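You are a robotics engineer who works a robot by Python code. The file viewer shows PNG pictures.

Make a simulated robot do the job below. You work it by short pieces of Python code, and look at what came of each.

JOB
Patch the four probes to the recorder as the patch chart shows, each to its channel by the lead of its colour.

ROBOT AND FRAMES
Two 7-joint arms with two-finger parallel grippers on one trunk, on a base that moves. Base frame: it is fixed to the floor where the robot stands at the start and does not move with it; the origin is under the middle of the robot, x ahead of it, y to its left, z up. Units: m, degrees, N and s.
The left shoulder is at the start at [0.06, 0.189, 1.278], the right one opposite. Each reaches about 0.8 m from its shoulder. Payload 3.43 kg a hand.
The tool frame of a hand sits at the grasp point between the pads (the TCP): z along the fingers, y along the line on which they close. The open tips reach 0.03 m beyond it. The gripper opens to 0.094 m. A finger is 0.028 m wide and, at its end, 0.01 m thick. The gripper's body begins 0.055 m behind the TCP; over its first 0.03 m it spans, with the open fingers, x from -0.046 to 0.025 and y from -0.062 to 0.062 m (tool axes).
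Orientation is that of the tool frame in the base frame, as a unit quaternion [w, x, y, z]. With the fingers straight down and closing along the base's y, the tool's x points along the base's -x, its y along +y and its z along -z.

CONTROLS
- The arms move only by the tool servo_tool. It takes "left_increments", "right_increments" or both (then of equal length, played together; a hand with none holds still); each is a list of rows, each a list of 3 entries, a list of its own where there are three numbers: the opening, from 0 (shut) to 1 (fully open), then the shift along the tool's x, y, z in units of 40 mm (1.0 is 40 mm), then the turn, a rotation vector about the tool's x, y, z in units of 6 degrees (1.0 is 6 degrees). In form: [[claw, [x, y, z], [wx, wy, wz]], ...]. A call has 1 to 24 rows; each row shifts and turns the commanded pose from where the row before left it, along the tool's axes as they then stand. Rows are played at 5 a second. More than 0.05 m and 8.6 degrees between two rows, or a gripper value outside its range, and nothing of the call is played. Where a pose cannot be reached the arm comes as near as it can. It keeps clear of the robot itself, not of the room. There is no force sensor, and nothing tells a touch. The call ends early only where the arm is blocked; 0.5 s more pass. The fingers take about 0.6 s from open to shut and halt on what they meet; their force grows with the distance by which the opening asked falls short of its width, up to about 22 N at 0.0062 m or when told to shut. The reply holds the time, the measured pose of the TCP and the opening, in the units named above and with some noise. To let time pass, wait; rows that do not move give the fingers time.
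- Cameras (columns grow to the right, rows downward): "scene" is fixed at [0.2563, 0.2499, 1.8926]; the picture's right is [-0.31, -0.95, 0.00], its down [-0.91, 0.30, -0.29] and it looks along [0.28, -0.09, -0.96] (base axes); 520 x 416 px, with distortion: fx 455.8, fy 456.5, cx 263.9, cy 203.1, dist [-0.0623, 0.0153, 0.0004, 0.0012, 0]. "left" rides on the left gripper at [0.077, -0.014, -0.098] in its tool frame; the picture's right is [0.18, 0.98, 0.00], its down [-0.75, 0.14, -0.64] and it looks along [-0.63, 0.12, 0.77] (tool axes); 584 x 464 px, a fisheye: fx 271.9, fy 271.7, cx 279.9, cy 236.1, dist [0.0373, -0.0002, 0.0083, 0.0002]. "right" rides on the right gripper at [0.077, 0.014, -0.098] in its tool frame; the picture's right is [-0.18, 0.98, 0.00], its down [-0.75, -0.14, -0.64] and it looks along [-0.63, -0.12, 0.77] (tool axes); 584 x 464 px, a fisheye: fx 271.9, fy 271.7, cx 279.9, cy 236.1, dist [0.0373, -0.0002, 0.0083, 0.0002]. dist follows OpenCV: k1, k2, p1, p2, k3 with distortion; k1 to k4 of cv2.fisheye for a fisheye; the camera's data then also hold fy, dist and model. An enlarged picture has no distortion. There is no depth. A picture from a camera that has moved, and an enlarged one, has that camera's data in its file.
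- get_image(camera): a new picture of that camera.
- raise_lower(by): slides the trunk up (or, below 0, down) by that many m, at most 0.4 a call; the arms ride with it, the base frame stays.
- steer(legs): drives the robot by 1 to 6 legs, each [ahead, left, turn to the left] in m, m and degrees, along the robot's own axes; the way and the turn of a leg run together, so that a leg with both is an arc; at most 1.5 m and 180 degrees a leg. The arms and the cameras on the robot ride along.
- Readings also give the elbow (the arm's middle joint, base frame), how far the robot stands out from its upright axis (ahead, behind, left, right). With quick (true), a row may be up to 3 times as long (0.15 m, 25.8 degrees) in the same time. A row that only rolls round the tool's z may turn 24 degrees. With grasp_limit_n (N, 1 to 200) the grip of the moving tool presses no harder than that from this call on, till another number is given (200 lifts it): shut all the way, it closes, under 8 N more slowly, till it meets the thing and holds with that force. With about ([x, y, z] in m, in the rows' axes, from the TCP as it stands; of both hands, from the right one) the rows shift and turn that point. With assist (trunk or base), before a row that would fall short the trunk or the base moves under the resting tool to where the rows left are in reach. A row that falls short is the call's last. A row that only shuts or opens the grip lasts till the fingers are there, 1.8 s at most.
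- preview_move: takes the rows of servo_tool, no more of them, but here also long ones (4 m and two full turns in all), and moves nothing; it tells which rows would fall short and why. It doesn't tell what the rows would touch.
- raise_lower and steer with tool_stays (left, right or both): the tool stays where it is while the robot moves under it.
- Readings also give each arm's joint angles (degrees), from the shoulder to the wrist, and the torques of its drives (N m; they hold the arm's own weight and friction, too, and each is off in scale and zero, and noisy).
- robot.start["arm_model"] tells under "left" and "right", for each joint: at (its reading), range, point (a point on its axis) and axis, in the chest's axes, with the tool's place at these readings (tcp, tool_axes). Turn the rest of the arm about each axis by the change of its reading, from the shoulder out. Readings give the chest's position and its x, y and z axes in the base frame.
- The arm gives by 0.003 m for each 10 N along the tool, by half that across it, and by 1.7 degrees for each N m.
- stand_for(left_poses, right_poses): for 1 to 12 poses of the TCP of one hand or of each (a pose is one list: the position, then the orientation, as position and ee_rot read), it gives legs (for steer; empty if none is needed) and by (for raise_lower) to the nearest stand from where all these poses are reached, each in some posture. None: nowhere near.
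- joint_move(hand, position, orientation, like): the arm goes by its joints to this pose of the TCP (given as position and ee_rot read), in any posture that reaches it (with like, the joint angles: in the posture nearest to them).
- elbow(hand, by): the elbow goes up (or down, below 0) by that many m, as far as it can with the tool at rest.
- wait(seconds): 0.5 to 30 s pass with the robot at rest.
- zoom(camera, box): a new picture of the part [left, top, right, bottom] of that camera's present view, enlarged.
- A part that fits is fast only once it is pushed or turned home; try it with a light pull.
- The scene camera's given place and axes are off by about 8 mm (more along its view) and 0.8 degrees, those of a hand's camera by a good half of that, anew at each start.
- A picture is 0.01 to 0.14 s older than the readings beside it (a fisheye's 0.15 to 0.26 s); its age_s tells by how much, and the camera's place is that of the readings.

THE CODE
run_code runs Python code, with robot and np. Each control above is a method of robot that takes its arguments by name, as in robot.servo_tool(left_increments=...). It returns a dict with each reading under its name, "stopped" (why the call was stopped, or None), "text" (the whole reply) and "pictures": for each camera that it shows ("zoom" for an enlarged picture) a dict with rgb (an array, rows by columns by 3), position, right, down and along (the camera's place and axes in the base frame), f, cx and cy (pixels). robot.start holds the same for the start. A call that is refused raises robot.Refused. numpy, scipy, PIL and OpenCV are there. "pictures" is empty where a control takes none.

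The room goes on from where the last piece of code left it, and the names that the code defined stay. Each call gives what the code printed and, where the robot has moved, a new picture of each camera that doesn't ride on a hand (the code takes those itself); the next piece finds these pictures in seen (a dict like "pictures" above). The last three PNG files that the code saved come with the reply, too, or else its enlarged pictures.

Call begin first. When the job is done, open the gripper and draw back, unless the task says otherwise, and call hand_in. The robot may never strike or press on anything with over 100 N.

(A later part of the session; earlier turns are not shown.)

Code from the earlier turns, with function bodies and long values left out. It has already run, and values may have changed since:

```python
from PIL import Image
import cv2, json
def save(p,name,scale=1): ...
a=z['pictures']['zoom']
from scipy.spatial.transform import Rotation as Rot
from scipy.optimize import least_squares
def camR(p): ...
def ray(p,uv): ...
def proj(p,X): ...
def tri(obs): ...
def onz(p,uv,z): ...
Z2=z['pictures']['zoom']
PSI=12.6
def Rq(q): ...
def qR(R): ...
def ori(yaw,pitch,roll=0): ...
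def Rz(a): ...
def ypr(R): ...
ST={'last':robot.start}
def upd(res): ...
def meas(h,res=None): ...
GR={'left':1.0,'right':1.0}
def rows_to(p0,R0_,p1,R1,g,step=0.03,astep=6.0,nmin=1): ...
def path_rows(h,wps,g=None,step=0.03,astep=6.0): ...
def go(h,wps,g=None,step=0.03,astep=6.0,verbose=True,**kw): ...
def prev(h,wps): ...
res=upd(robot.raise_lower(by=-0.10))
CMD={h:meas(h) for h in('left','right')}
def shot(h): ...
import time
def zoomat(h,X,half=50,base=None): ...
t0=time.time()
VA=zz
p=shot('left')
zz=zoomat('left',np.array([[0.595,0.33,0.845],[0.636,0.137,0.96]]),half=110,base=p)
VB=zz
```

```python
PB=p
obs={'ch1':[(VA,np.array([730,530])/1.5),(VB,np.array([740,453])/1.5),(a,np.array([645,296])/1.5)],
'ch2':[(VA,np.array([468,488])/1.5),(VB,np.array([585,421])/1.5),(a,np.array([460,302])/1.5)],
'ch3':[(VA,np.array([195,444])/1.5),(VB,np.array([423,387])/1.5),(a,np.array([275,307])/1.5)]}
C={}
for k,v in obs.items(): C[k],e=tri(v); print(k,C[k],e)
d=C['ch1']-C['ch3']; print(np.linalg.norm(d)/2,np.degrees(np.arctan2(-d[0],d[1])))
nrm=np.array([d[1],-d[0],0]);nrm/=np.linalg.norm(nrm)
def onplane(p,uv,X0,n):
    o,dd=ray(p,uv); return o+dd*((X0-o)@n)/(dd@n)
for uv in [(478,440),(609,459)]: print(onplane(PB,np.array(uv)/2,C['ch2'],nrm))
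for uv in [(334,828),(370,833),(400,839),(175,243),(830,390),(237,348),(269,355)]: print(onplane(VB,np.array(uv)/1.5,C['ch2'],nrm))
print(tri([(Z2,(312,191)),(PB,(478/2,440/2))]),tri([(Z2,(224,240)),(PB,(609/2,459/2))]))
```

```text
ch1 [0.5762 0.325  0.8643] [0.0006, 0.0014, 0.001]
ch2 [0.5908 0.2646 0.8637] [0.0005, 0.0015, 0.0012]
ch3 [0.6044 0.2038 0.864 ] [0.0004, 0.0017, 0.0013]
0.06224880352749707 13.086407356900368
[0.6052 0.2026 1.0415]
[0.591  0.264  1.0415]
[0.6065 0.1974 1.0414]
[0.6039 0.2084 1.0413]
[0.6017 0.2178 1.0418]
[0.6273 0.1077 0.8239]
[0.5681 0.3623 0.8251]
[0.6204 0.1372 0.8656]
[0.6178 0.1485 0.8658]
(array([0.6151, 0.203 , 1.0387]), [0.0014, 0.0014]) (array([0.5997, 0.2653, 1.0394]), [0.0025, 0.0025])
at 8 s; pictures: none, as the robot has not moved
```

```python
PAN={'o':np.array([0.5976,0.2342,0.864]),'psi':13.1,'dv':0.062,'dz':0.1775,'pin':0.0113}
NAMES=['CH1','CH2','CH3','CH4','FURNACE','OVEN','OIL','COLD']
def axes(psi=None):
    ps=np.radians(PAN['psi'] if psi is None else psi); return np.array([np.cos(ps),np.sin(ps),0]),np.array([-np.sin(ps),np.cos(ps),0]),np.array([0,0,1.])
def sock(n):
    i=NAMES.index(n); U,V,W=axes(); return PAN['o']+V*(1.5-i%4)*PAN['dv']+W*PAN['dz']*(i//4)+(U*PAN.get('du',0) if i>3 else 0)
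def rect(p,X0,e1,e2,w,h,res):
    # picture of the plane through X0: columns along e1, rows along e2
    xs=(np.arange(w)-(w-1)/2)*res; ys=(np.arange(h)-(h-1)/2)*res
    G=X0+xs[None,:,None]*e1+ys[:,None,None]*e2
    uv=proj(p,G.reshape(-1,3)).reshape(h,w,2).astype(np.float32)
    return cv2.remap(np.asarray(p['rgb']).astype(np.uint8),uv[...,0],uv[...,1],cv2.INTER_CUBIC)
def findholes(p,X0,dbg=None):
    U,V,W=axes(); res=1e-4; w,h=640,440
    im=rect(p,X0,-V,-W,w,h,res).astype(np.float32); g=im[...,1]
    T=np.ones((120,300),np.float32)
    cv2.circle(T,(150-56,60),27,0,-1);cv2.circle(T,(150+56,60),31,0,-1)
    T[53:67,0:30]=0.2;T[53:67,270:]=0
    m=cv2.matchTemplate(g,T,cv2.TM_CCOEFF_NORMED); _,sc,_,loc=cv2.minMaxLoc(m)
    cx,cy=loc[0]+150,loc[1]+60; out=[];yy,xx=np.mgrid[:h,:w]; ok=sc>0.7
    for dx in(-56,56):
        c=np.array([cx+dx,cy],float)
        for it in range(3):
            rr=np.hypot(xx-c[0],yy-c[1]); lo=np.median(g[rr<14]); ring=g[(rr>41)&(rr<47)]; hi=np.median(ring)
            wt=np.clip(((hi+lo)/2-g)/(hi-lo+1e-6)*3+0.5,0,1)*(rr<42); 
            c=np.array([(wt*xx).sum(),(wt*yy).sum()])/max(wt.sum(),1)
        rad=np.sqrt(wt.sum()/np.pi)
        if not(19<rad<38) or np.percentile(ring,3)<(hi+lo)/2: ok=False
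        X=X0-V*(c[0]-(w-1)/2)*res-W*(c[1]-(h-1)/2)*res; out.append((X,proj(p,X),rad))
        cv2.circle(im,(int(c[0]),int(c[1])),3,(0,255,0) if ok else (255,0,0),-1)
    if dbg is not None: dbg.append(np.clip(im*1.5,0,255).astype(np.uint8)[::2,::2])
    return out if ok else None
def sheet(ims,name,nc=4):
    if not ims: return
    H=max(i.shape[0] for i in ims);W_=max(i.shape[1] for i in ims); nr=-(-len(ims)//nc)
    S=np.zeros((nr*H,nc*W_,3),np.uint8)
    for k,i in enumerate(ims): S[k//nc*H:k//nc*H+i.shape[0],k%nc*W_:k%nc*W_+i.shape[1]]=i
    Image.fromarray(S).save(name)
OBS=[]
def strip(p): return {k:v for k,v in p.items() if k!='rgb'}
def survey(h,names=NAMES,dbg=None,tag=None):
    upd(robot.wait(seconds=0.5)); b=shot(h); n=0; rd=ST['last']
    for nm in names:
        X=sock(nm); uv=proj(b,X)
        if not(50<uv[0]<534 and 25<uv[1]<285): continue
        z_=zoomat(h,X,half=48,base=b); o=findholes(z_,X,dbg)
        if o:
            n+=1
            for j in(0,1): OBS.append(dict(h=h,nm=nm,j=j,p=strip(z_),uv=o[j][1],rad=o[j][2],tag=tag,tcp=meas(h,rd)))
    print(tag,'found',n); return b
dbg=[]
survey('left',dbg=dbg,tag='a')
go('left',[([0.50,0.27,1.08],ori(PSI-15,35))]); survey('left',dbg=dbg,tag='b')
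go('left',[([0.52,0.15,1.08],ori(PSI+25,30))]); survey('left',dbg=dbg,tag='c')
sheet(dbg,'d.png',5)
print([round(o['rad'],1) for o in OBS])
```

```text
a found 6
left at [0.4988 0.2697 1.0825] err mm [-1.2 -0.3  2.5] ypr [-1.92 35.02  0.01] aerr [ 0.   -0.02  0.48] open 0.0939 t 9.6
b found 6
left at [0.5182 0.1501 1.0825] err mm [-1.8  0.1  2.5] ypr [37.7  30.13  0.  ] aerr [ 0.08 -0.1   0.1 ] open 0.0939 t 12.0
c found 7
[np.float32(28.4), np.float32(33.3), np.float32(28.0), np.float32(33.3), np.float32(28.3), np.float32(33.1), np.float32(27.9), np.float32(32.3), np.float32(27.7), np.float32(32.7), np.float32(27.5), np.float32(32.5), np.float32(27.9), np.float32(33.0), np.float32(27.8), np.float32(32.8), np.float32(27.9), np.float32(32.7), np.float32(27.9), np.float32(32.8), np.float32(27.6), np.float32(32.5), np.float32(27.4), np.float32(32.2), np.float32(28.8), np.float32(33.4), np.float32(28.1), np.float32(33.4), np.float32(28.3), np.float32(33.1), np.float32(28.0), np.float32(32.9), np.float32(28.8), np.float32(33.6), np.float32(28.1), np.float32(33.0), np.float32(28.3), np.float32(32.9)]
at 12 s; pictures: scene, d.png
```

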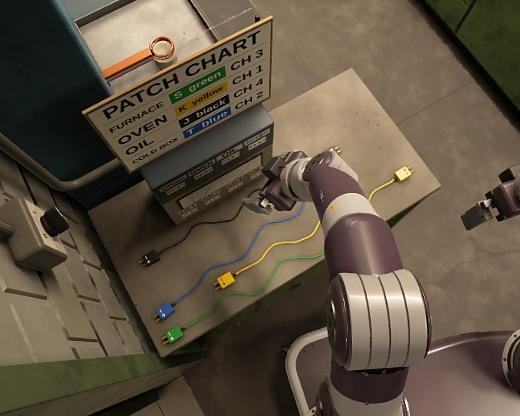

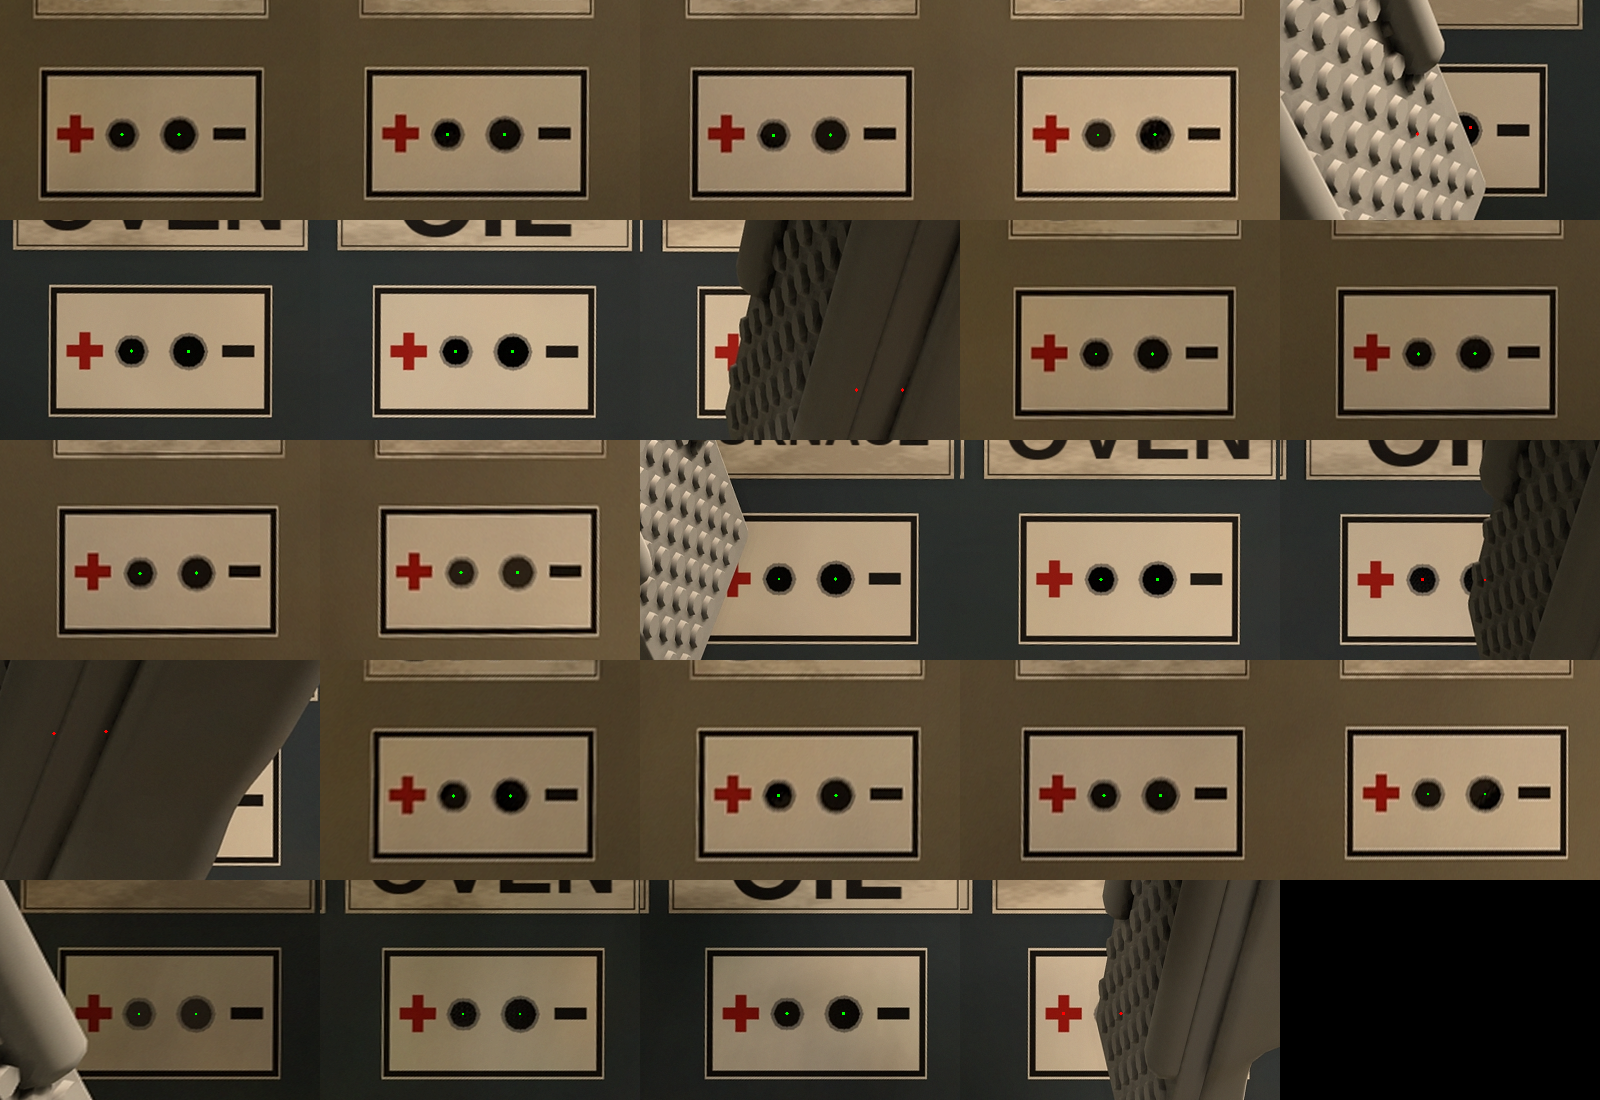

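```python
dbg=[]
for tag,pp,R in [('g',[0.54,0.22,1.08],ori(PSI,25)),('h',[0.52,0.22,1.05],ori(PSI,52)),('i',[0.52,0.2,0.98],ori(PSI+10,12))]:
    go('left',[(pp,R)]); survey('left',dbg=dbg,tag=tag)
print(ST['last']['left_joint angles'])
```

```text
left at [0.5371 0.2189 1.0809] err mm [-2.9 -1.1  0.9] ypr [12.43 25.09 -0.18] aerr [-0.16 -0.12 -0.17] open 0.0939 t 14.5
g found 6
left at [0.5189 0.2197 1.0532] err mm [-1.1 -0.3  3.2] ypr [12.63 52.07  0.22] aerr [ 0.23 -0.02  0.03] open 0.0939 t 16.6
h found 4
left at [0.5172 0.2008 0.9815] err mm [-2.8  0.8  1.5] ypr [22.85 11.95  0.04] aerr [0.02 0.06 0.25] open 0.0939 t 19.0
i found 3
[-0.7, 48.1, -12.2, 110.8, -12.5, 22.6, 34.6]
at 20 s; pictures: scene, 083_zoom.png, 084_zoom.png, 085_zoom.png
```

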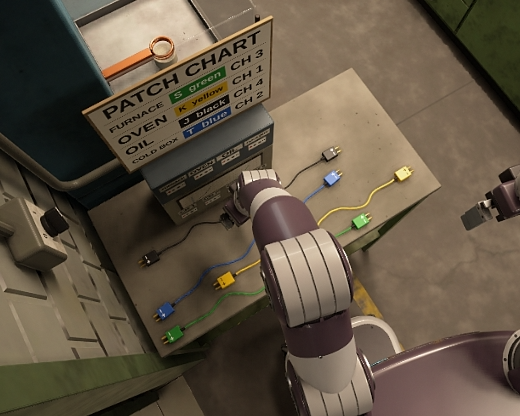

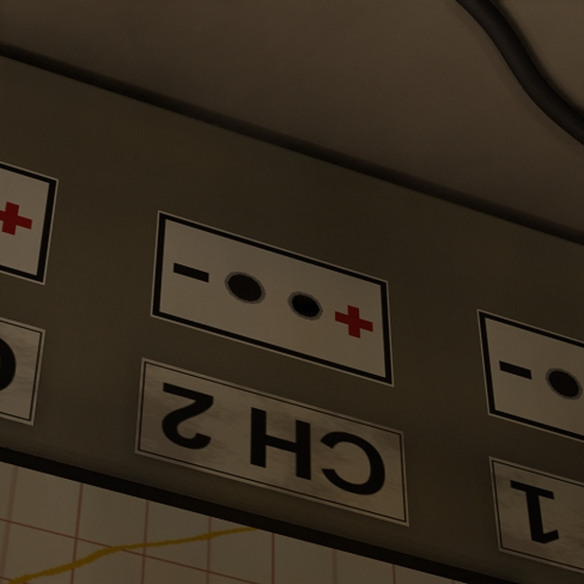

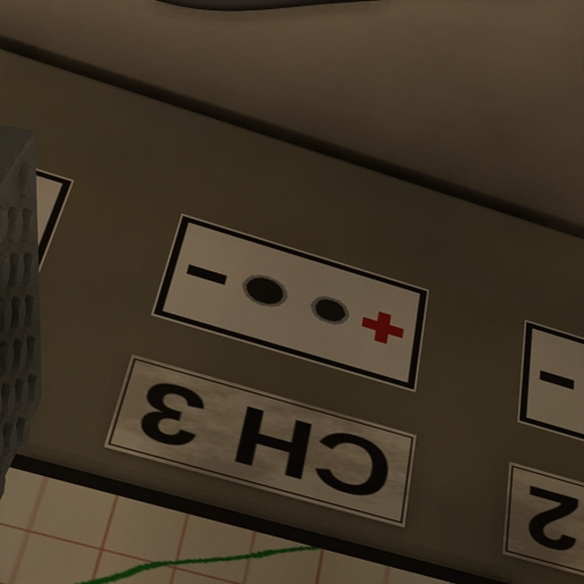

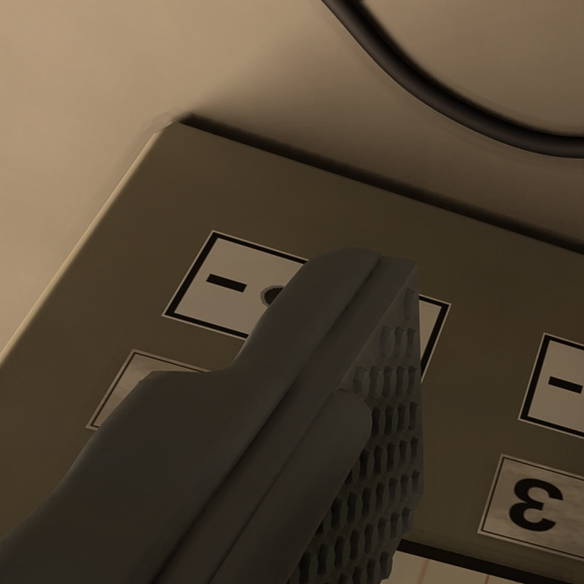

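```python
for tag,pp,R in [('d',[0.54,0.22,0.90],ori(PSI,25)),('e',[0.53,0.29,0.92],ori(PSI,25,20)),('f',[0.55,0.16,0.92],ori(PSI,25,-18))]:
    go('left',[(pp,R)]); b=survey('left',dbg=dbg,tag=tag)
    print(ST['last']['left_joint angles'])
CAL={'left':np.zeros(6),'right':np.zeros(6)}
def corr(p,h,c=None):
    c=CAL[h] if c is None else c
    R=camR(p); q=dict(p); q['position']=np.array(p['position'])+R@c[:3]
    R2=R@Rot.from_rotvec(c[3:]).as_matrix(); q['right'],q['down'],q['along']=R2.T; return q
def hole(nm,j):
    U,V,W=axes(); return sock(nm)+V*PAN['pin']*(0.5-j)
def fit(obs,hs=('left',),verbose=True):
    tags=sorted(set(o['tag'] for o in obs))
    def unpack(x):
        PAN['o']=x[:3];PAN['psi']=x[3];PAN['dv']=x[4];PAN['dz']=x[5];PAN['pin']=x[6];PAN['du']=x[7]
        for k,h in enumerate(hs): CAL[h]=x[8+6*k:14+6*k]
    def f(x):
        unpack(x); r=[]
        for o in obs:
            q=corr(o['p'],o['h']); X=hole(o['nm'],o['j']); dist=np.linalg.norm(X-q['position'])
            r.append((proj(q,X)-o['uv'])/q['f']*dist*1000)
        return np.concatenate(r+[np.concatenate([CAL[h][:3]/0.005,CAL[h][3:]/0.01])*0.3 for h in hs])
    x0=np.concatenate([PAN['o'],[PAN['psi'],PAN['dv'],PAN['dz'],PAN['pin'],PAN.get('du',0)]]+[CAL[h] for h in hs])
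    s=least_squares(f,x0,x_scale=np.array([1e-3]*3+[0.1]+[1e-3]*4+[1e-3]*6*len(hs))); r=f(s.x)[:2*len(obs)].reshape(-1,2)
    if verbose:
        print(PAN,CAL,'rms mm',r.std())
        for t in tags:
            m=np.array([o['tag']==t for o in obs]); print(t,m.sum(),r[m].mean(0).round(2),r[m].std(0).round(2))
    return s
s=fit(OBS)
```

```text
left at [0.5395 0.22   0.9023] err mm [-0.5  0.   2.3] ypr [12.93 24.88 -0.03] aerr [-0.06  0.11  0.33] open 0.0939 t 21.0
d found 2
[1.8, 32.8, 41.2, 81.2, -87.2, 4.5, 97.3]
left at [0.5291 0.289  0.9214] err mm [-0.9 -1.   1.4] ypr [12.69 26.37 19.99] aerr [-0.01  0.02  0.1 ] open 0.0939 t 22.7
e found 1
[2.7, 37.7, 30.0, 88.5, -88.1, 22.3, 89.0]
left at [0.548  0.1601 0.922 ] err mm [-2.   0.1  2. ] ypr [ 12.73  26.21 -18.24] aerr [-0.22 -0.11  0.15] open 0.0939 t 25.2
f found 3
[1.2, 29.3, 44.0, 80.5, -77.3, -11.4, 95.6]
{'o': array([0.6   , 0.2337, 0.8633]), 'psi': np.float64(12.362623861404206), 'dv': np.float64(0.06240037239661009), 'dz': np.float64(0.1758511867005402), 'pin': np.float64(0.011301545737065913), 'du': np.float64(-0.0006532465218826249)} {'left': array([ 0.0042,  0.0017,  0.0015, -0.0058, -0.0165,  0.0005]), 'right': array([0., 0., 0., 0., 0., 0.])} rms mm 0.6230167290513158
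a 12 [-1.28 -0.5 ] [0.33 0.42]
b 12 [0.47 0.55] [0.32 0.36]
c 14 [0.11 0.05] [0.07 0.18]
d 4 [-0.68 -0.22] [0.34 0.01]
e 2 [ 0.21 -0.08] [0.05 0.02]
f 6 [0.32 0.76] [0.07 0.27]
g 12 [0.69 0.08] [0.29 0.11]
h 8 [-0.35 -0.15] [0.26 0.37]
i 6 [ 0.55 -0.85] [0.05 0.11]
at 26 s; pictures: scene, 104_zoom.png, 105_zoom.png, 106_zoom.png
```

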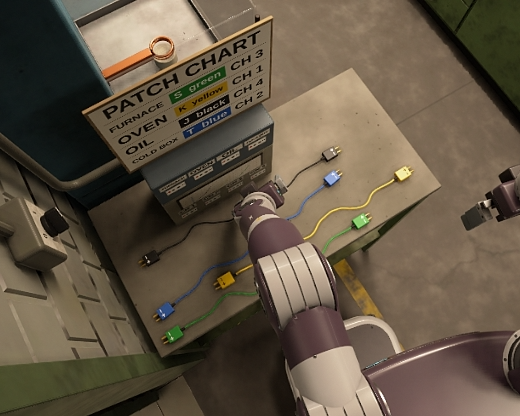

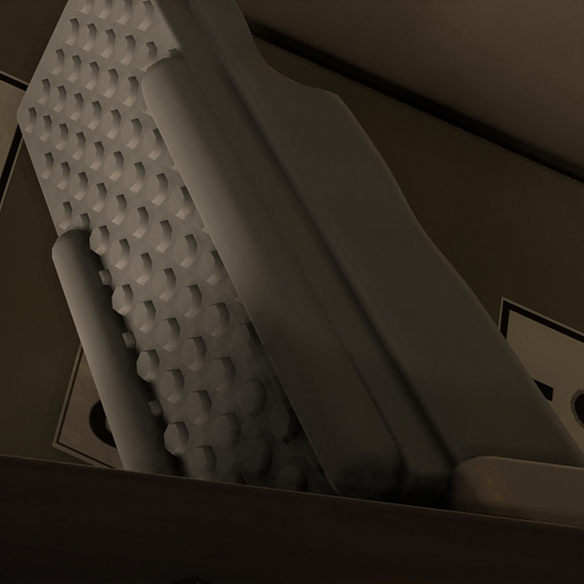

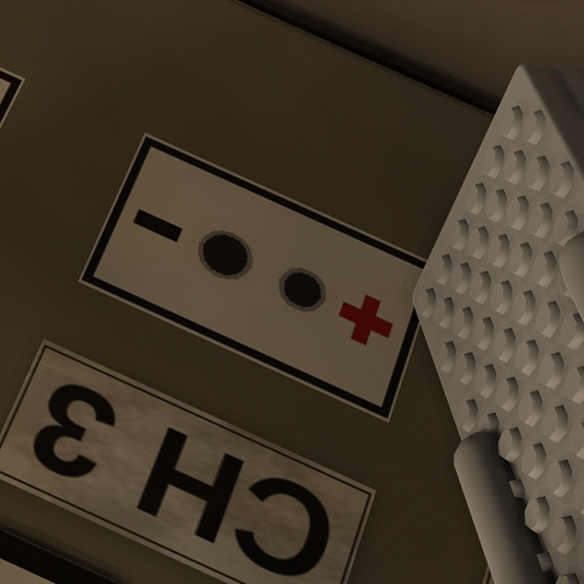

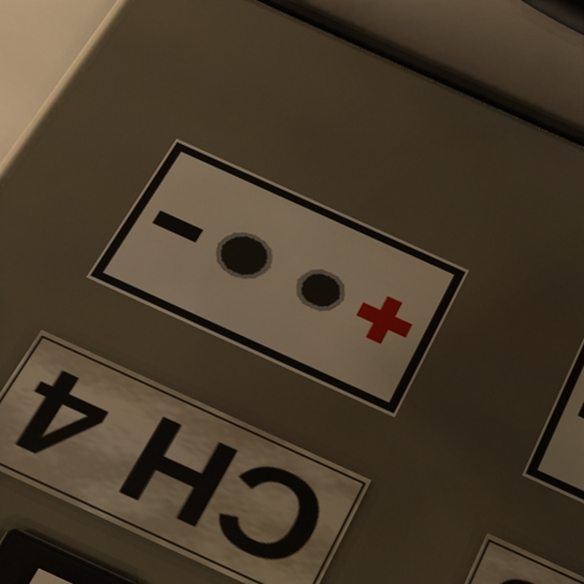

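```python
go('left',[([0.53,0.21,0.95],ori(PSI,25))])
for i in range(7):
    r=upd(robot.wait(seconds=0.5)); b=shot('left'); z_=zoomat('left',sock('CH3'),48,b); o=findholes(corr(z_,'left'),sock('CH3'))
    print(r['left_position'],r['left_ee_rot'],ST['last']['left_position'],b['position'],b['along'],z_['cx'],z_['cy'],o[0][1].round(2),((o[0][0]-hole('CH3',0))*1000).round(2))
save(b,'l.png',2)
```

```text
left at [0.5283 0.2087 0.9526] err mm [-1.7 -1.3  2.6] ypr [12.59 25.22  0.01] aerr [ 0.06 -0.21 -0.01] open 0.0939 t 27.0
[0.5281, 0.2086, 0.9527] [0.217, -0.107, 0.97, 0.024] [0.5281, 0.2086, 0.9527] [0.4222 0.17   1.0072] [ 0.8498  0.3105 -0.4258] 490.7 673.5 [345.33 299.4 ] [-0.1   0.45 -0.25]
[0.5281, 0.2086, 0.9527] [0.217, -0.107, 0.97, 0.024] [0.5281, 0.2086, 0.9527] [0.4223 0.17   1.0071] [ 0.8498  0.3105 -0.4259] 490.8 668.2 [344.81 293.29] [-0.09  0.39 -0.28]
[0.5281, 0.2086, 0.9527] [0.217, -0.107, 0.97, 0.024] [0.5281, 0.2086, 0.9527] [0.4223 0.17   1.0071] [ 0.8498  0.3105 -0.4259] 490.8 668.2 [344.94 293.12] [-0.09  0.41 -0.32]
[0.5281, 0.2086, 0.9527] [0.217, -0.107, 0.97, 0.024] [0.5281, 0.2086, 0.9527] [0.4223 0.17   1.0071] [ 0.8498  0.3105 -0.4259] 490.8 668.2 [344.93 293.03] [-0.09  0.41 -0.34]
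[0.5281, 0.2086, 0.9527] [0.217, -0.107, 0.97, 0.024] [0.5281, 0.2086, 0.9527] [0.4223 0.17   1.0071] [ 0.8498  0.3105 -0.4259] 490.8 668.2 [344.95 293.07] [-0.09  0.41 -0.33]
[0.5281, 0.2086, 0.9527] [0.217, -0.107, 0.97, 0.024] [0.5281, 0.2086, 0.9527] [0.4223 0.17   1.0071] [ 0.8498  0.3105 -0.4259] 490.8 668.2 [344.91 293.02] [-0.09  0.4  -0.34]
[0.5281, 0.2086, 0.9527] [0.217, -0.107, 0.97, 0.024] [0.5281, 0.2086, 0.9527] [0.4223 0.17   1.0071] [ 0.8498  0.3105 -0.4259] 490.8 668.2 [344.96 292.93] [-0.09  0.41 -0.35]
at 31 s; pictures: scene, l.png
```

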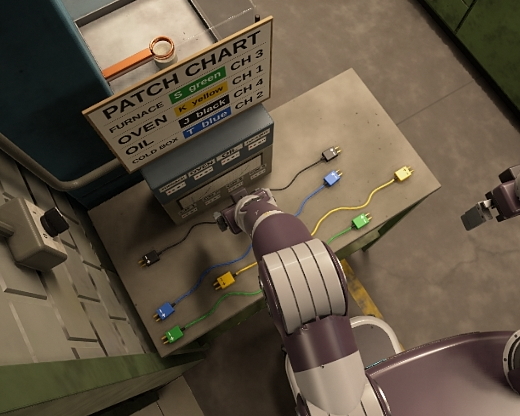

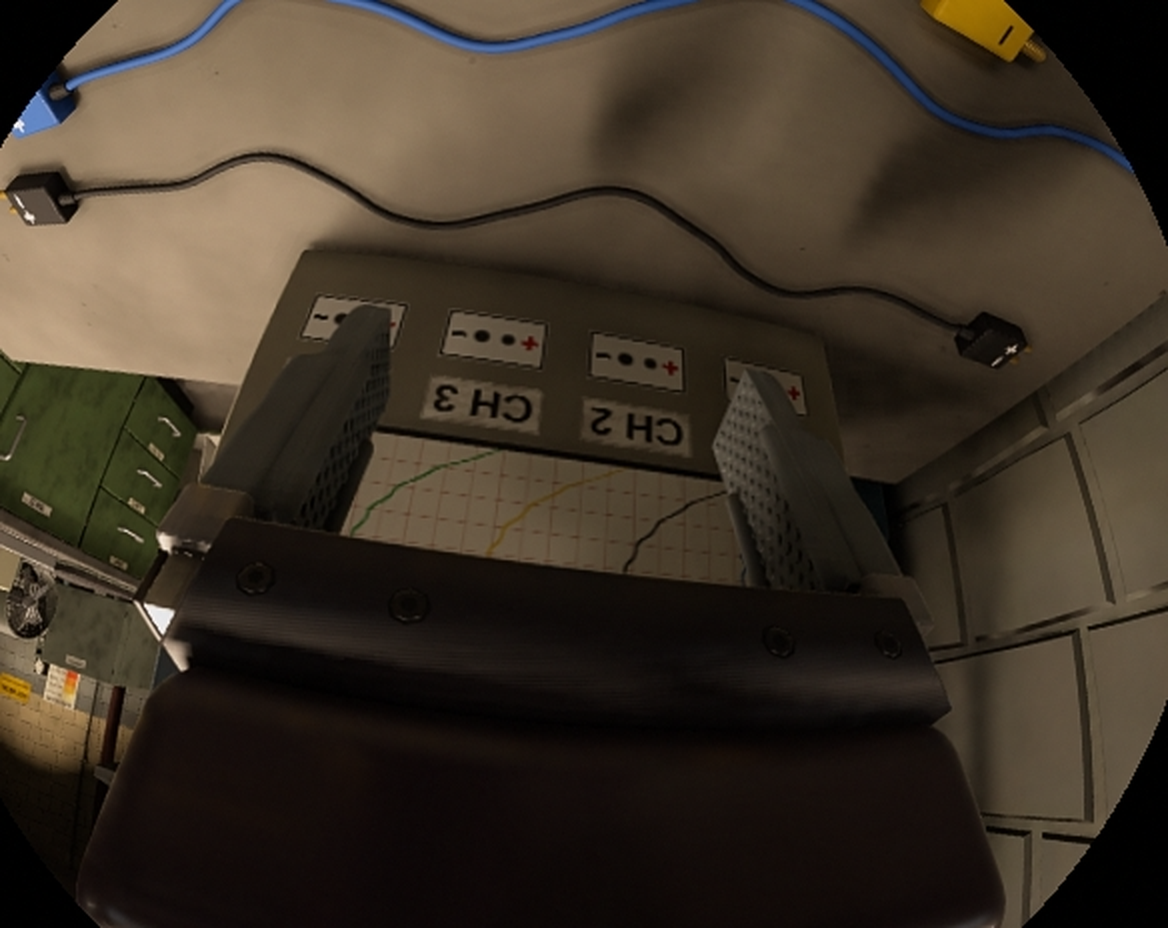

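```python
def sync(h): CMD[h]=meas(h)
sync('left')
YP=np.array([0.402,0.288,0.835]); PV=[]
for pp,R in [([0.50,0.27,0.95],ori(PSI,0)),([0.42,0.29,0.95],ori(PSI+45,10)),([0.39,0.34,0.93],ori(PSI+90,10)),([0.40,0.28,0.90],ori(PSI+90,25))]:
    go('left',[(pp,R)]); upd(robot.wait(seconds=0.5)); b=shot('left')
    PV.append(corr(zoomat('left',YP,60,b),'left'))
sheet([cv2.resize(x['rgb'],None,fx=1.3,fy=1.3,interpolation=cv2.INTER_CUBIC) for x in PV],'d.png',2)
save(b,'l.png',2); print(ST['last']['left_joint angles'])
```

```text
left at [0.4997 0.2717 0.9482] err mm [-0.3  1.7 -1.8] ypr [12.52 -0.24 -0.09] aerr [-0.14  0.22 -0.08] open 0.0939 t 33.4
left at [0.4212 0.2908 0.9488] err mm [ 1.2  0.8 -1.2] ypr [57.58  9.64 -0.32] aerr [-0.48 -0.08 -0.02] open 0.0939 t 36.0
left at [0.3895 0.3405 0.9288] err mm [-0.5  0.5 -1.2] ypr [102.55   9.88  -0.02] aerr [-0.11 -0.05 -0.05] open 0.0939 t 38.6
left at [0.4003 0.2803 0.8991] err mm [ 0.3  0.3 -0.9] ypr [102.53  24.96  -0.11] aerr [-0.02 -0.12 -0.07] open 0.0939 t 40.4
[1.2, 33.9, 33.6, 96.2, -51.1, 32.1, 149.0]
at 41 s; pictures: scene, d.png, l.png
```

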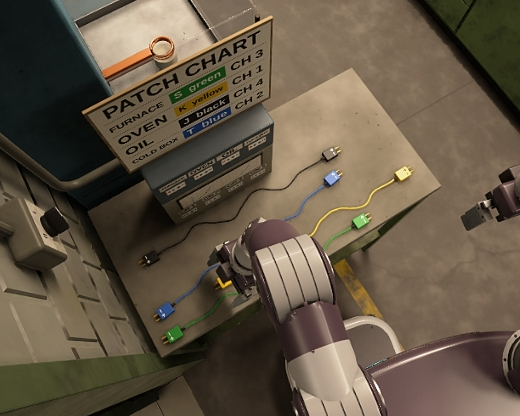

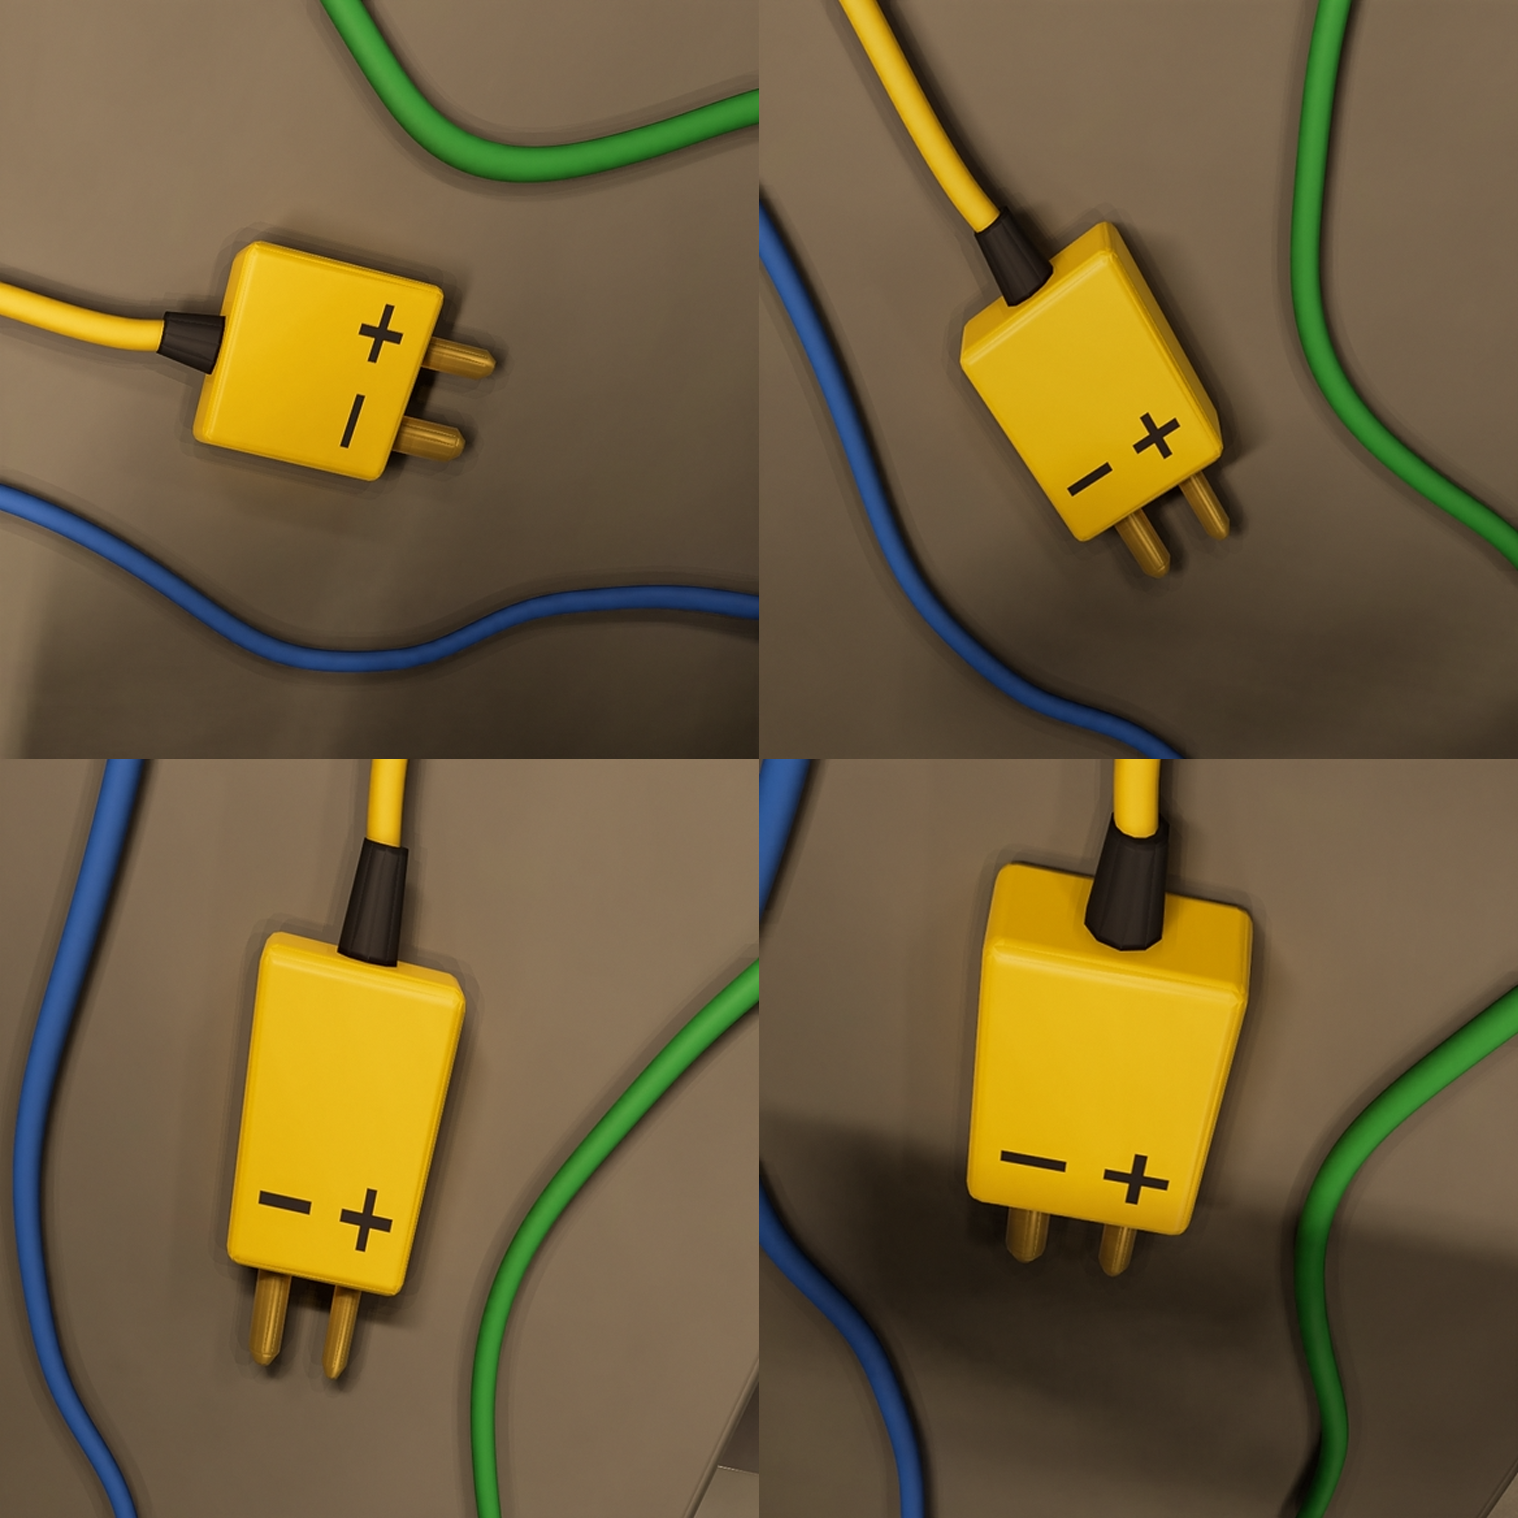

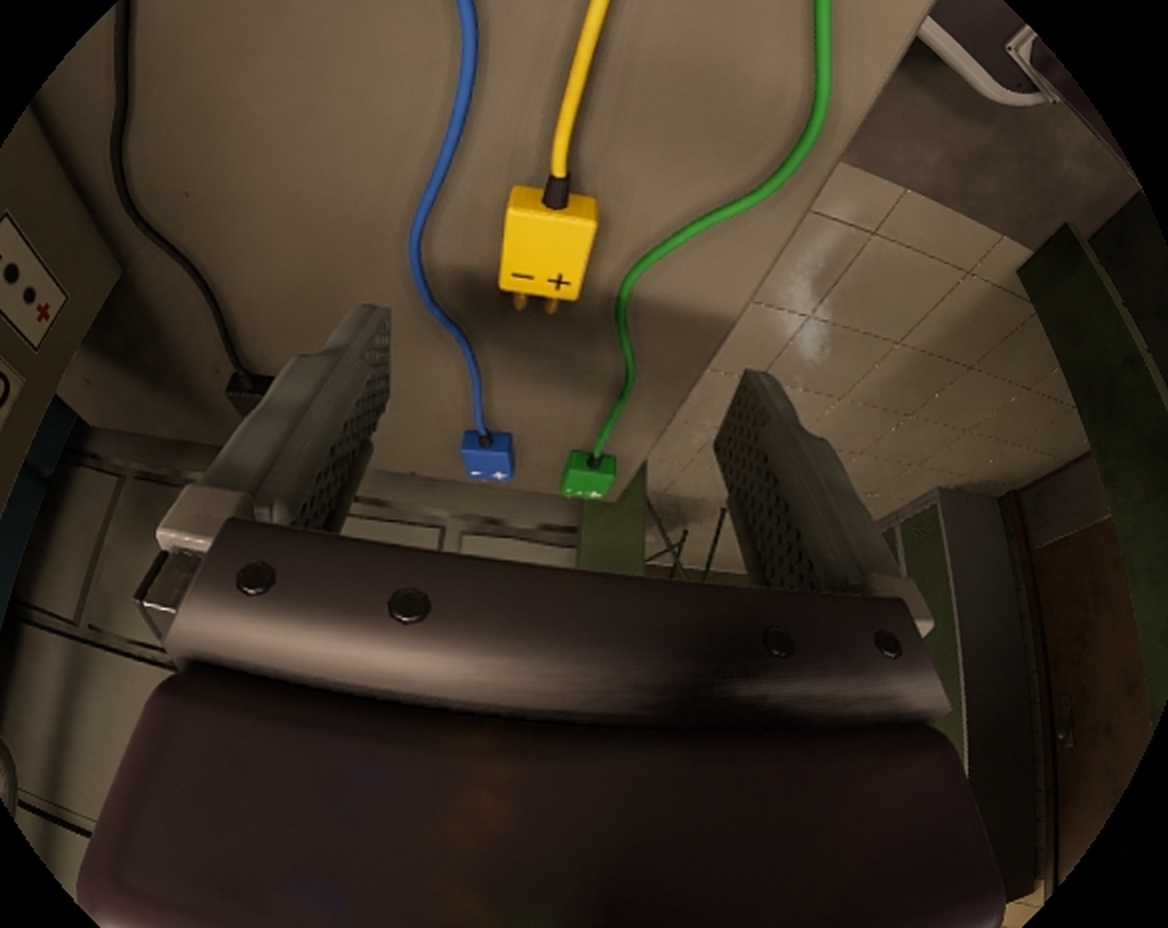

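```python
off=[(0,0),(759,0),(0,759),(759,759)]
F={'plus':[(381,333),(1156,436),(366,1220),(1136,1179)],'minus':[(352,421),(1090,479),(285,1202),(1033,1161)],
'tip+':[(495,364),(1225,538),(334,1377),(1114,1272)],'tip-':[(465,442),(1163,576),(263,1364),(1023,1258)]}
T3={}
for k,v in F.items():
    T3[k],e=tri([(PV[i],(np.array(v[i])-off[i]+0.5)/1.3-0.5) for i in range(4)]); print(k,T3[k],e)
d=T3['plus']-T3['minus']; print(np.linalg.norm(d),np.degrees(np.arctan2(-d[0],d[1])))
d=T3['tip+']-T3['tip-']; print(np.linalg.norm(d),np.degrees(np.arctan2(-d[0],d[1])))
def grid(im,res,step=0.005,col=(0,255,255)):
    im=im.copy();h,w=im.shape[:2]
    for k in range(-60,61):
        x=int(round((w-1)/2+k*step/res));y=int(round((h-1)/2+k*step/res)); L=14 if k%2==0 else 7
        if k==0:L=25
        cv2.line(im,(x,0),(x,L),col,1);cv2.line(im,(0,y),(L,y),col,1);cv2.line(im,(x,h-1),(x,h-1-L),col,1);cv2.line(im,(w-1,y),(w-1-L,y),col,1)
    return im
A,B,_=axes(103); M=(T3['plus']+T3['minus'])/2
sheet([grid(rect(x,M,-B,-A,400,700,1e-4),1e-4) for x in PV],'d.png',4)
```

```text
plus [0.3986 0.2954 0.8316] [0.003, 0.0007, 0.0029, 0.0005]
minus [0.4099 0.298  0.8316] [0.003, 0.0007, 0.0029, 0.0004]
tip+ [0.3934 0.3181 0.8249] [0.0029, 0.0007, 0.0029, 0.0005]
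tip- [0.4046 0.3206 0.8252] [0.0025, 0.0007, 0.0028, 0.0001]
0.011620721358815117 102.63416518205003
0.011454017454278959 102.74354818178834
at 41 s; pictures: d.png
```

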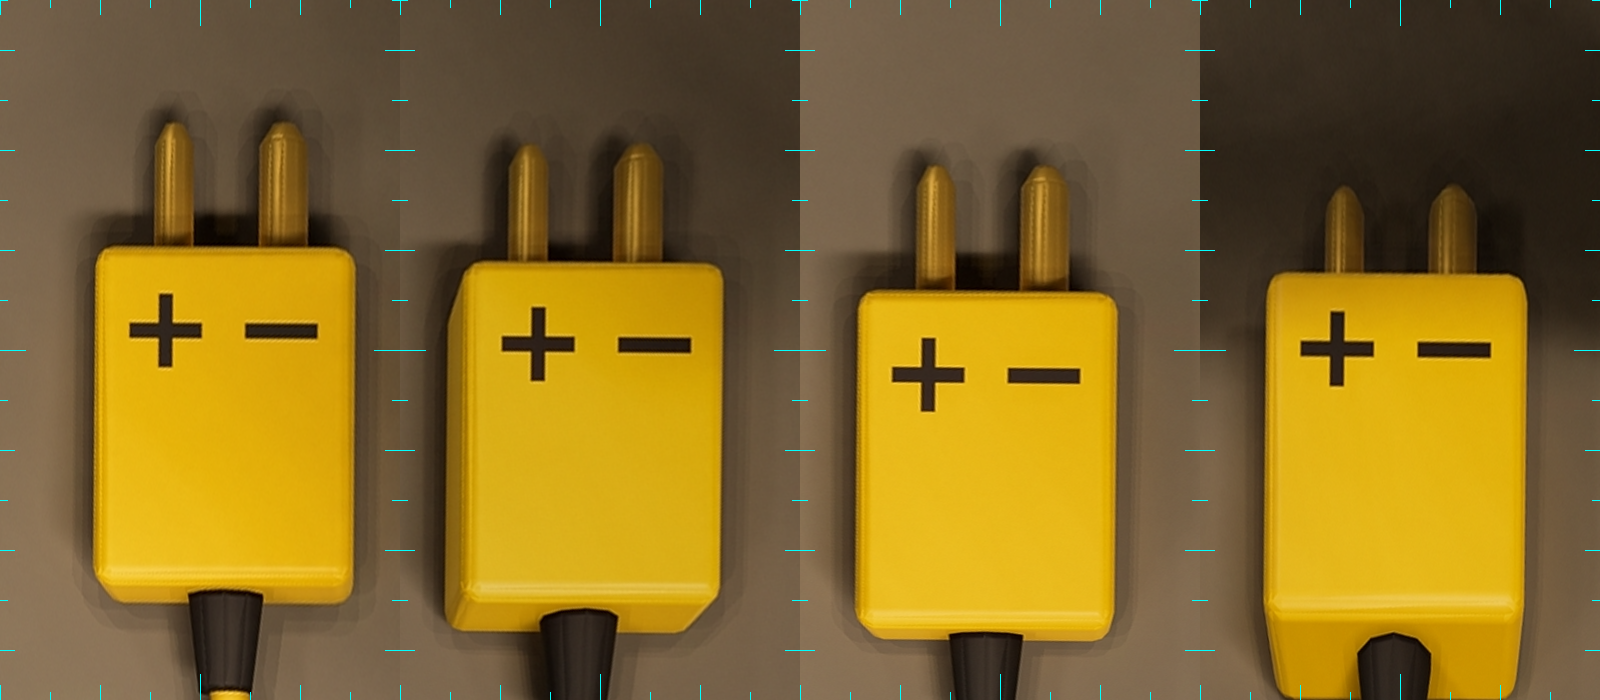

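```python
def uncorr(q,h,c=None):
    c=CAL[h] if c is None else c
    R=camR(q)@Rot.from_rotvec(c[3:]).as_matrix().T; p=dict(q); p['position']=np.array(q['position'])-R@c[:3]; p['right'],p['down'],p['along']=R.T; return p
PVraw=[uncorr(x,'left') for x in PV]
FREE=[]
for k,v in F.items():
    for i in range(4): FREE.append(dict(h='left',pt=k,p=strip(PVraw[i]),uv=(np.array(v[i])-off[i]+0.5)/1.3-0.5,tag='P%d'%i))
def fit(obs,free,hs=('left',),verbose=True,prior=0.3):
    allo=obs+free; tags=sorted(set(o['tag'] for o in allo)); pn=sorted(set(o['pt'] for o in free)); n0=8+6*len(hs)
    def f(x):
        PAN['o']=x[:3];PAN['psi']=x[3];PAN['dv']=x[4];PAN['dz']=x[5];PAN['pin']=x[6];PAN['du']=x[7]
        for k,h in enumerate(hs): CAL[h]=x[8+6*k:14+6*k]
        for k,n in enumerate(pn): T3[n]=x[n0+3*k:n0+3*k+3]
        r=[]
        for o in allo:
            q=corr(o['p'],o['h']); X=T3[o['pt']] if 'pt' in o else hole(o['nm'],o['j']); dist=np.linalg.norm(X-q['position'])
            oo,dd=ray(q,o['uv']); e=(X-oo)-dd*((X-oo)@dd); r.append(e@camR(q)*1000)
        return np.concatenate(r+[np.concatenate([CAL[h][:3]/0.005,CAL[h][3:]/0.01])*prior for h in hs])
    x0=np.concatenate([PAN['o'],[PAN['psi'],PAN['dv'],PAN['dz'],PAN['pin'],PAN.get('du',0)]]+[CAL[h] for h in hs]+[T3[n] for n in pn])
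    xs=np.full(len(x0),1e-3);xs[3]=0.1
    s=least_squares(f,x0,x_scale=xs); r=f(s.x)[:3*len(allo)].reshape(-1,3)
    if verbose:
        print(PAN,CAL,'rms mm',r.std()); print({n:T3[n] for n in pn})
        for t in tags:
            m=np.array([o['tag']==t for o in allo]); print(t,m.sum(),r[m].mean(0).round(2),r[m].std(0).round(2))
    return s
s=fit(OBS,FREE)
```

```text
{'o': array([0.6007, 0.2315, 0.8633]), 'psi': np.float64(12.81807555339404), 'dv': np.float64(0.062165682365738655), 'dz': np.float64(0.1755330811055951), 'pin': np.float64(0.011257449972185196), 'du': np.float64(-0.00042501243333709136)} {'left': array([ 0.0003,  0.0018,  0.0028, -0.0025, -0.0089, -0.0022]), 'right': array([0., 0., 0., 0., 0., 0.])} rms mm 0.4630774686653787
{'minus': array([0.4122, 0.2965, 0.8338]), 'plus': array([0.4011, 0.294 , 0.8338]), 'tip+': array([0.3958, 0.3163, 0.827 ]), 'tip-': array([0.4068, 0.3188, 0.8274])}
P0 4 [-0.03 -0.47 -0.38] [0.07 0.18 0.18]
P1 4 [-0.52  0.21  0.17] [0.08 0.13 0.06]
P2 4 [-0.46  0.27  0.19] [0.05 0.04 0.02]
P3 4 [ 0.42 -0.17 -0.04] [0.11 0.1  0.05]
a 12 [-1.31 -0.3   0.07] [0.31 0.45 0.22]
b 12 [0.38 0.65 0.22] [0.19 0.33 0.11]
c 14 [ 0.16 -0.19 -0.09] [0.04 0.09 0.06]
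d 4 [-0.57 -0.03  0.01] [0.24 0.01 0.08]
e 2 [0.23 0.27 0.05] [0.   0.02 0.  ]
f 6 [ 0.61  0.57 -0.1 ] [0.21 0.07 0.21]
g 12 [0.61 0.11 0.05] [0.17 0.13 0.11]
h 8 [ 0.04 -0.14 -0.15] [0.12 0.12 0.13]
i 6 [ 0.3  -0.81 -0.15] [0.06 0.08 0.01]
at 41 s; pictures: none, as the robot has not moved
```

```python
# nominal camera-in-tool transform from many readings
def mount(h):
    Rs=[];ts=[]
    for o in OBS:
        if o['h']==h:
            pt,Rt=o['tcp']; Rs.append(Rt.T@camR(o['p'])); ts.append(Rt.T@(o['p']['position']-pt))
    return np.mean(ts,0),Rot.from_matrix(Rs).mean().as_matrix(),np.std(ts,0)
MNT={'left':mount('left')}; print(MNT)
def intool(p,h):
    q=dict(p); q['position']=MNT[h][0]; q['right'],q['down'],q['along']=MNT[h][1].T; return corr(q,h)
bt=intool(b,'left')
for uv,y in [((747,370),0.047),((713,447),0.047),((390,309),-0.047),((389,395),-0.047)]:
    print(onplane(bt,(np.array(uv)+0.5)/2-0.5,np.array([0,y,0]),np.array([0,1,0])))
ims=[grid(np.clip(rect(bt,np.array([0,y,0.]),np.array([-1,0,0.]),np.array([0,0,1.]),500,800,1e-4)*1.8,0,255).astype(np.uint8),1e-4) for y in(0.047,-0.047)]
U,V,W=axes()
for v in (VA,VB):
    ims.append(grid(np.clip(rect(corr(v,'left'),sock('CH2')-W*0.0333,-V,-W,300,800,1e-4)*2.,0,255).astype(np.uint8),1e-4))
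sheet(ims,'d.png',4); print(sock('CH2')-W*0.0333)
```

```text
{'left': (array([ 0.0768, -0.0162, -0.0976]), array([[ 0.1835, -0.7535, -0.6313],
       [ 0.983 ,  0.1405,  0.1181],
       [-0.0003, -0.6423,  0.7665]]), array([0.0006, 0.0008, 0.001 ]))}
[0.0134 0.047  0.0314]
[-0.0146  0.047   0.0322]
[ 0.0187 -0.047   0.0204]
[-0.0056 -0.047   0.0202]
[0.5938 0.2618 0.83  ]
at 41 s; pictures: d.png
```

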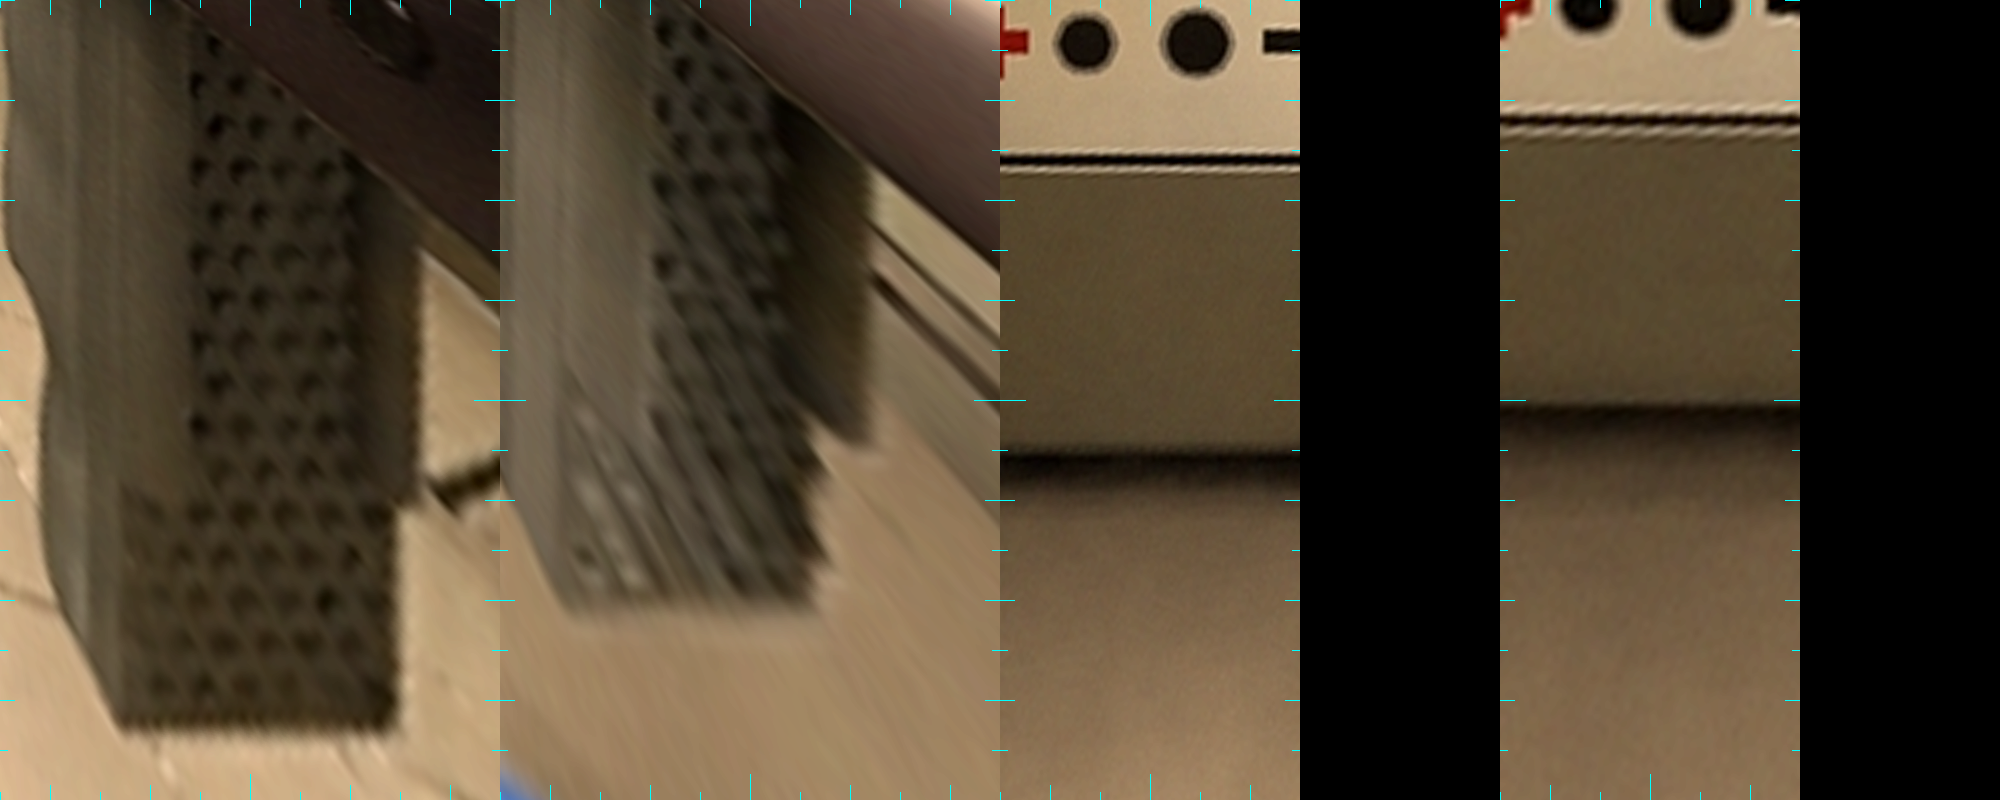

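```python
def grip(h,g,n=3,**kw):
    GR[h]=g; return upd(robot.servo_tool(**{h+'_increments':[[float(g),[0,0,0],[0,0,0]]]*n},**kw))
def zbox(h,box): return robot.zoom(camera=h,box=[int(x) for x in box])['pictures']['zoom']
FV=[]
for g in (1.0,0.45):
    r=grip('left',g); r=upd(robot.wait(seconds=0.5)); w=r['left_opening']; print(w)
    for sgn in(-1,1):
        uv=proj(bt,np.array([0,sgn*w/2,0.028])); FV.append((w,sgn,zbox('left',[uv[0]-48,uv[1]-48,uv[0]+48,uv[1]+48])))
sheet([cv2.resize(np.clip(x[2]['rgb']*1.6,0,255).astype(np.uint8),None,fx=1.3,fy=1.3,interpolation=cv2.INTER_CUBIC) for x in FV],'d.png',2)
```

```text
0.0939
0.0427
at 44 s; pictures: scene, d.png
```

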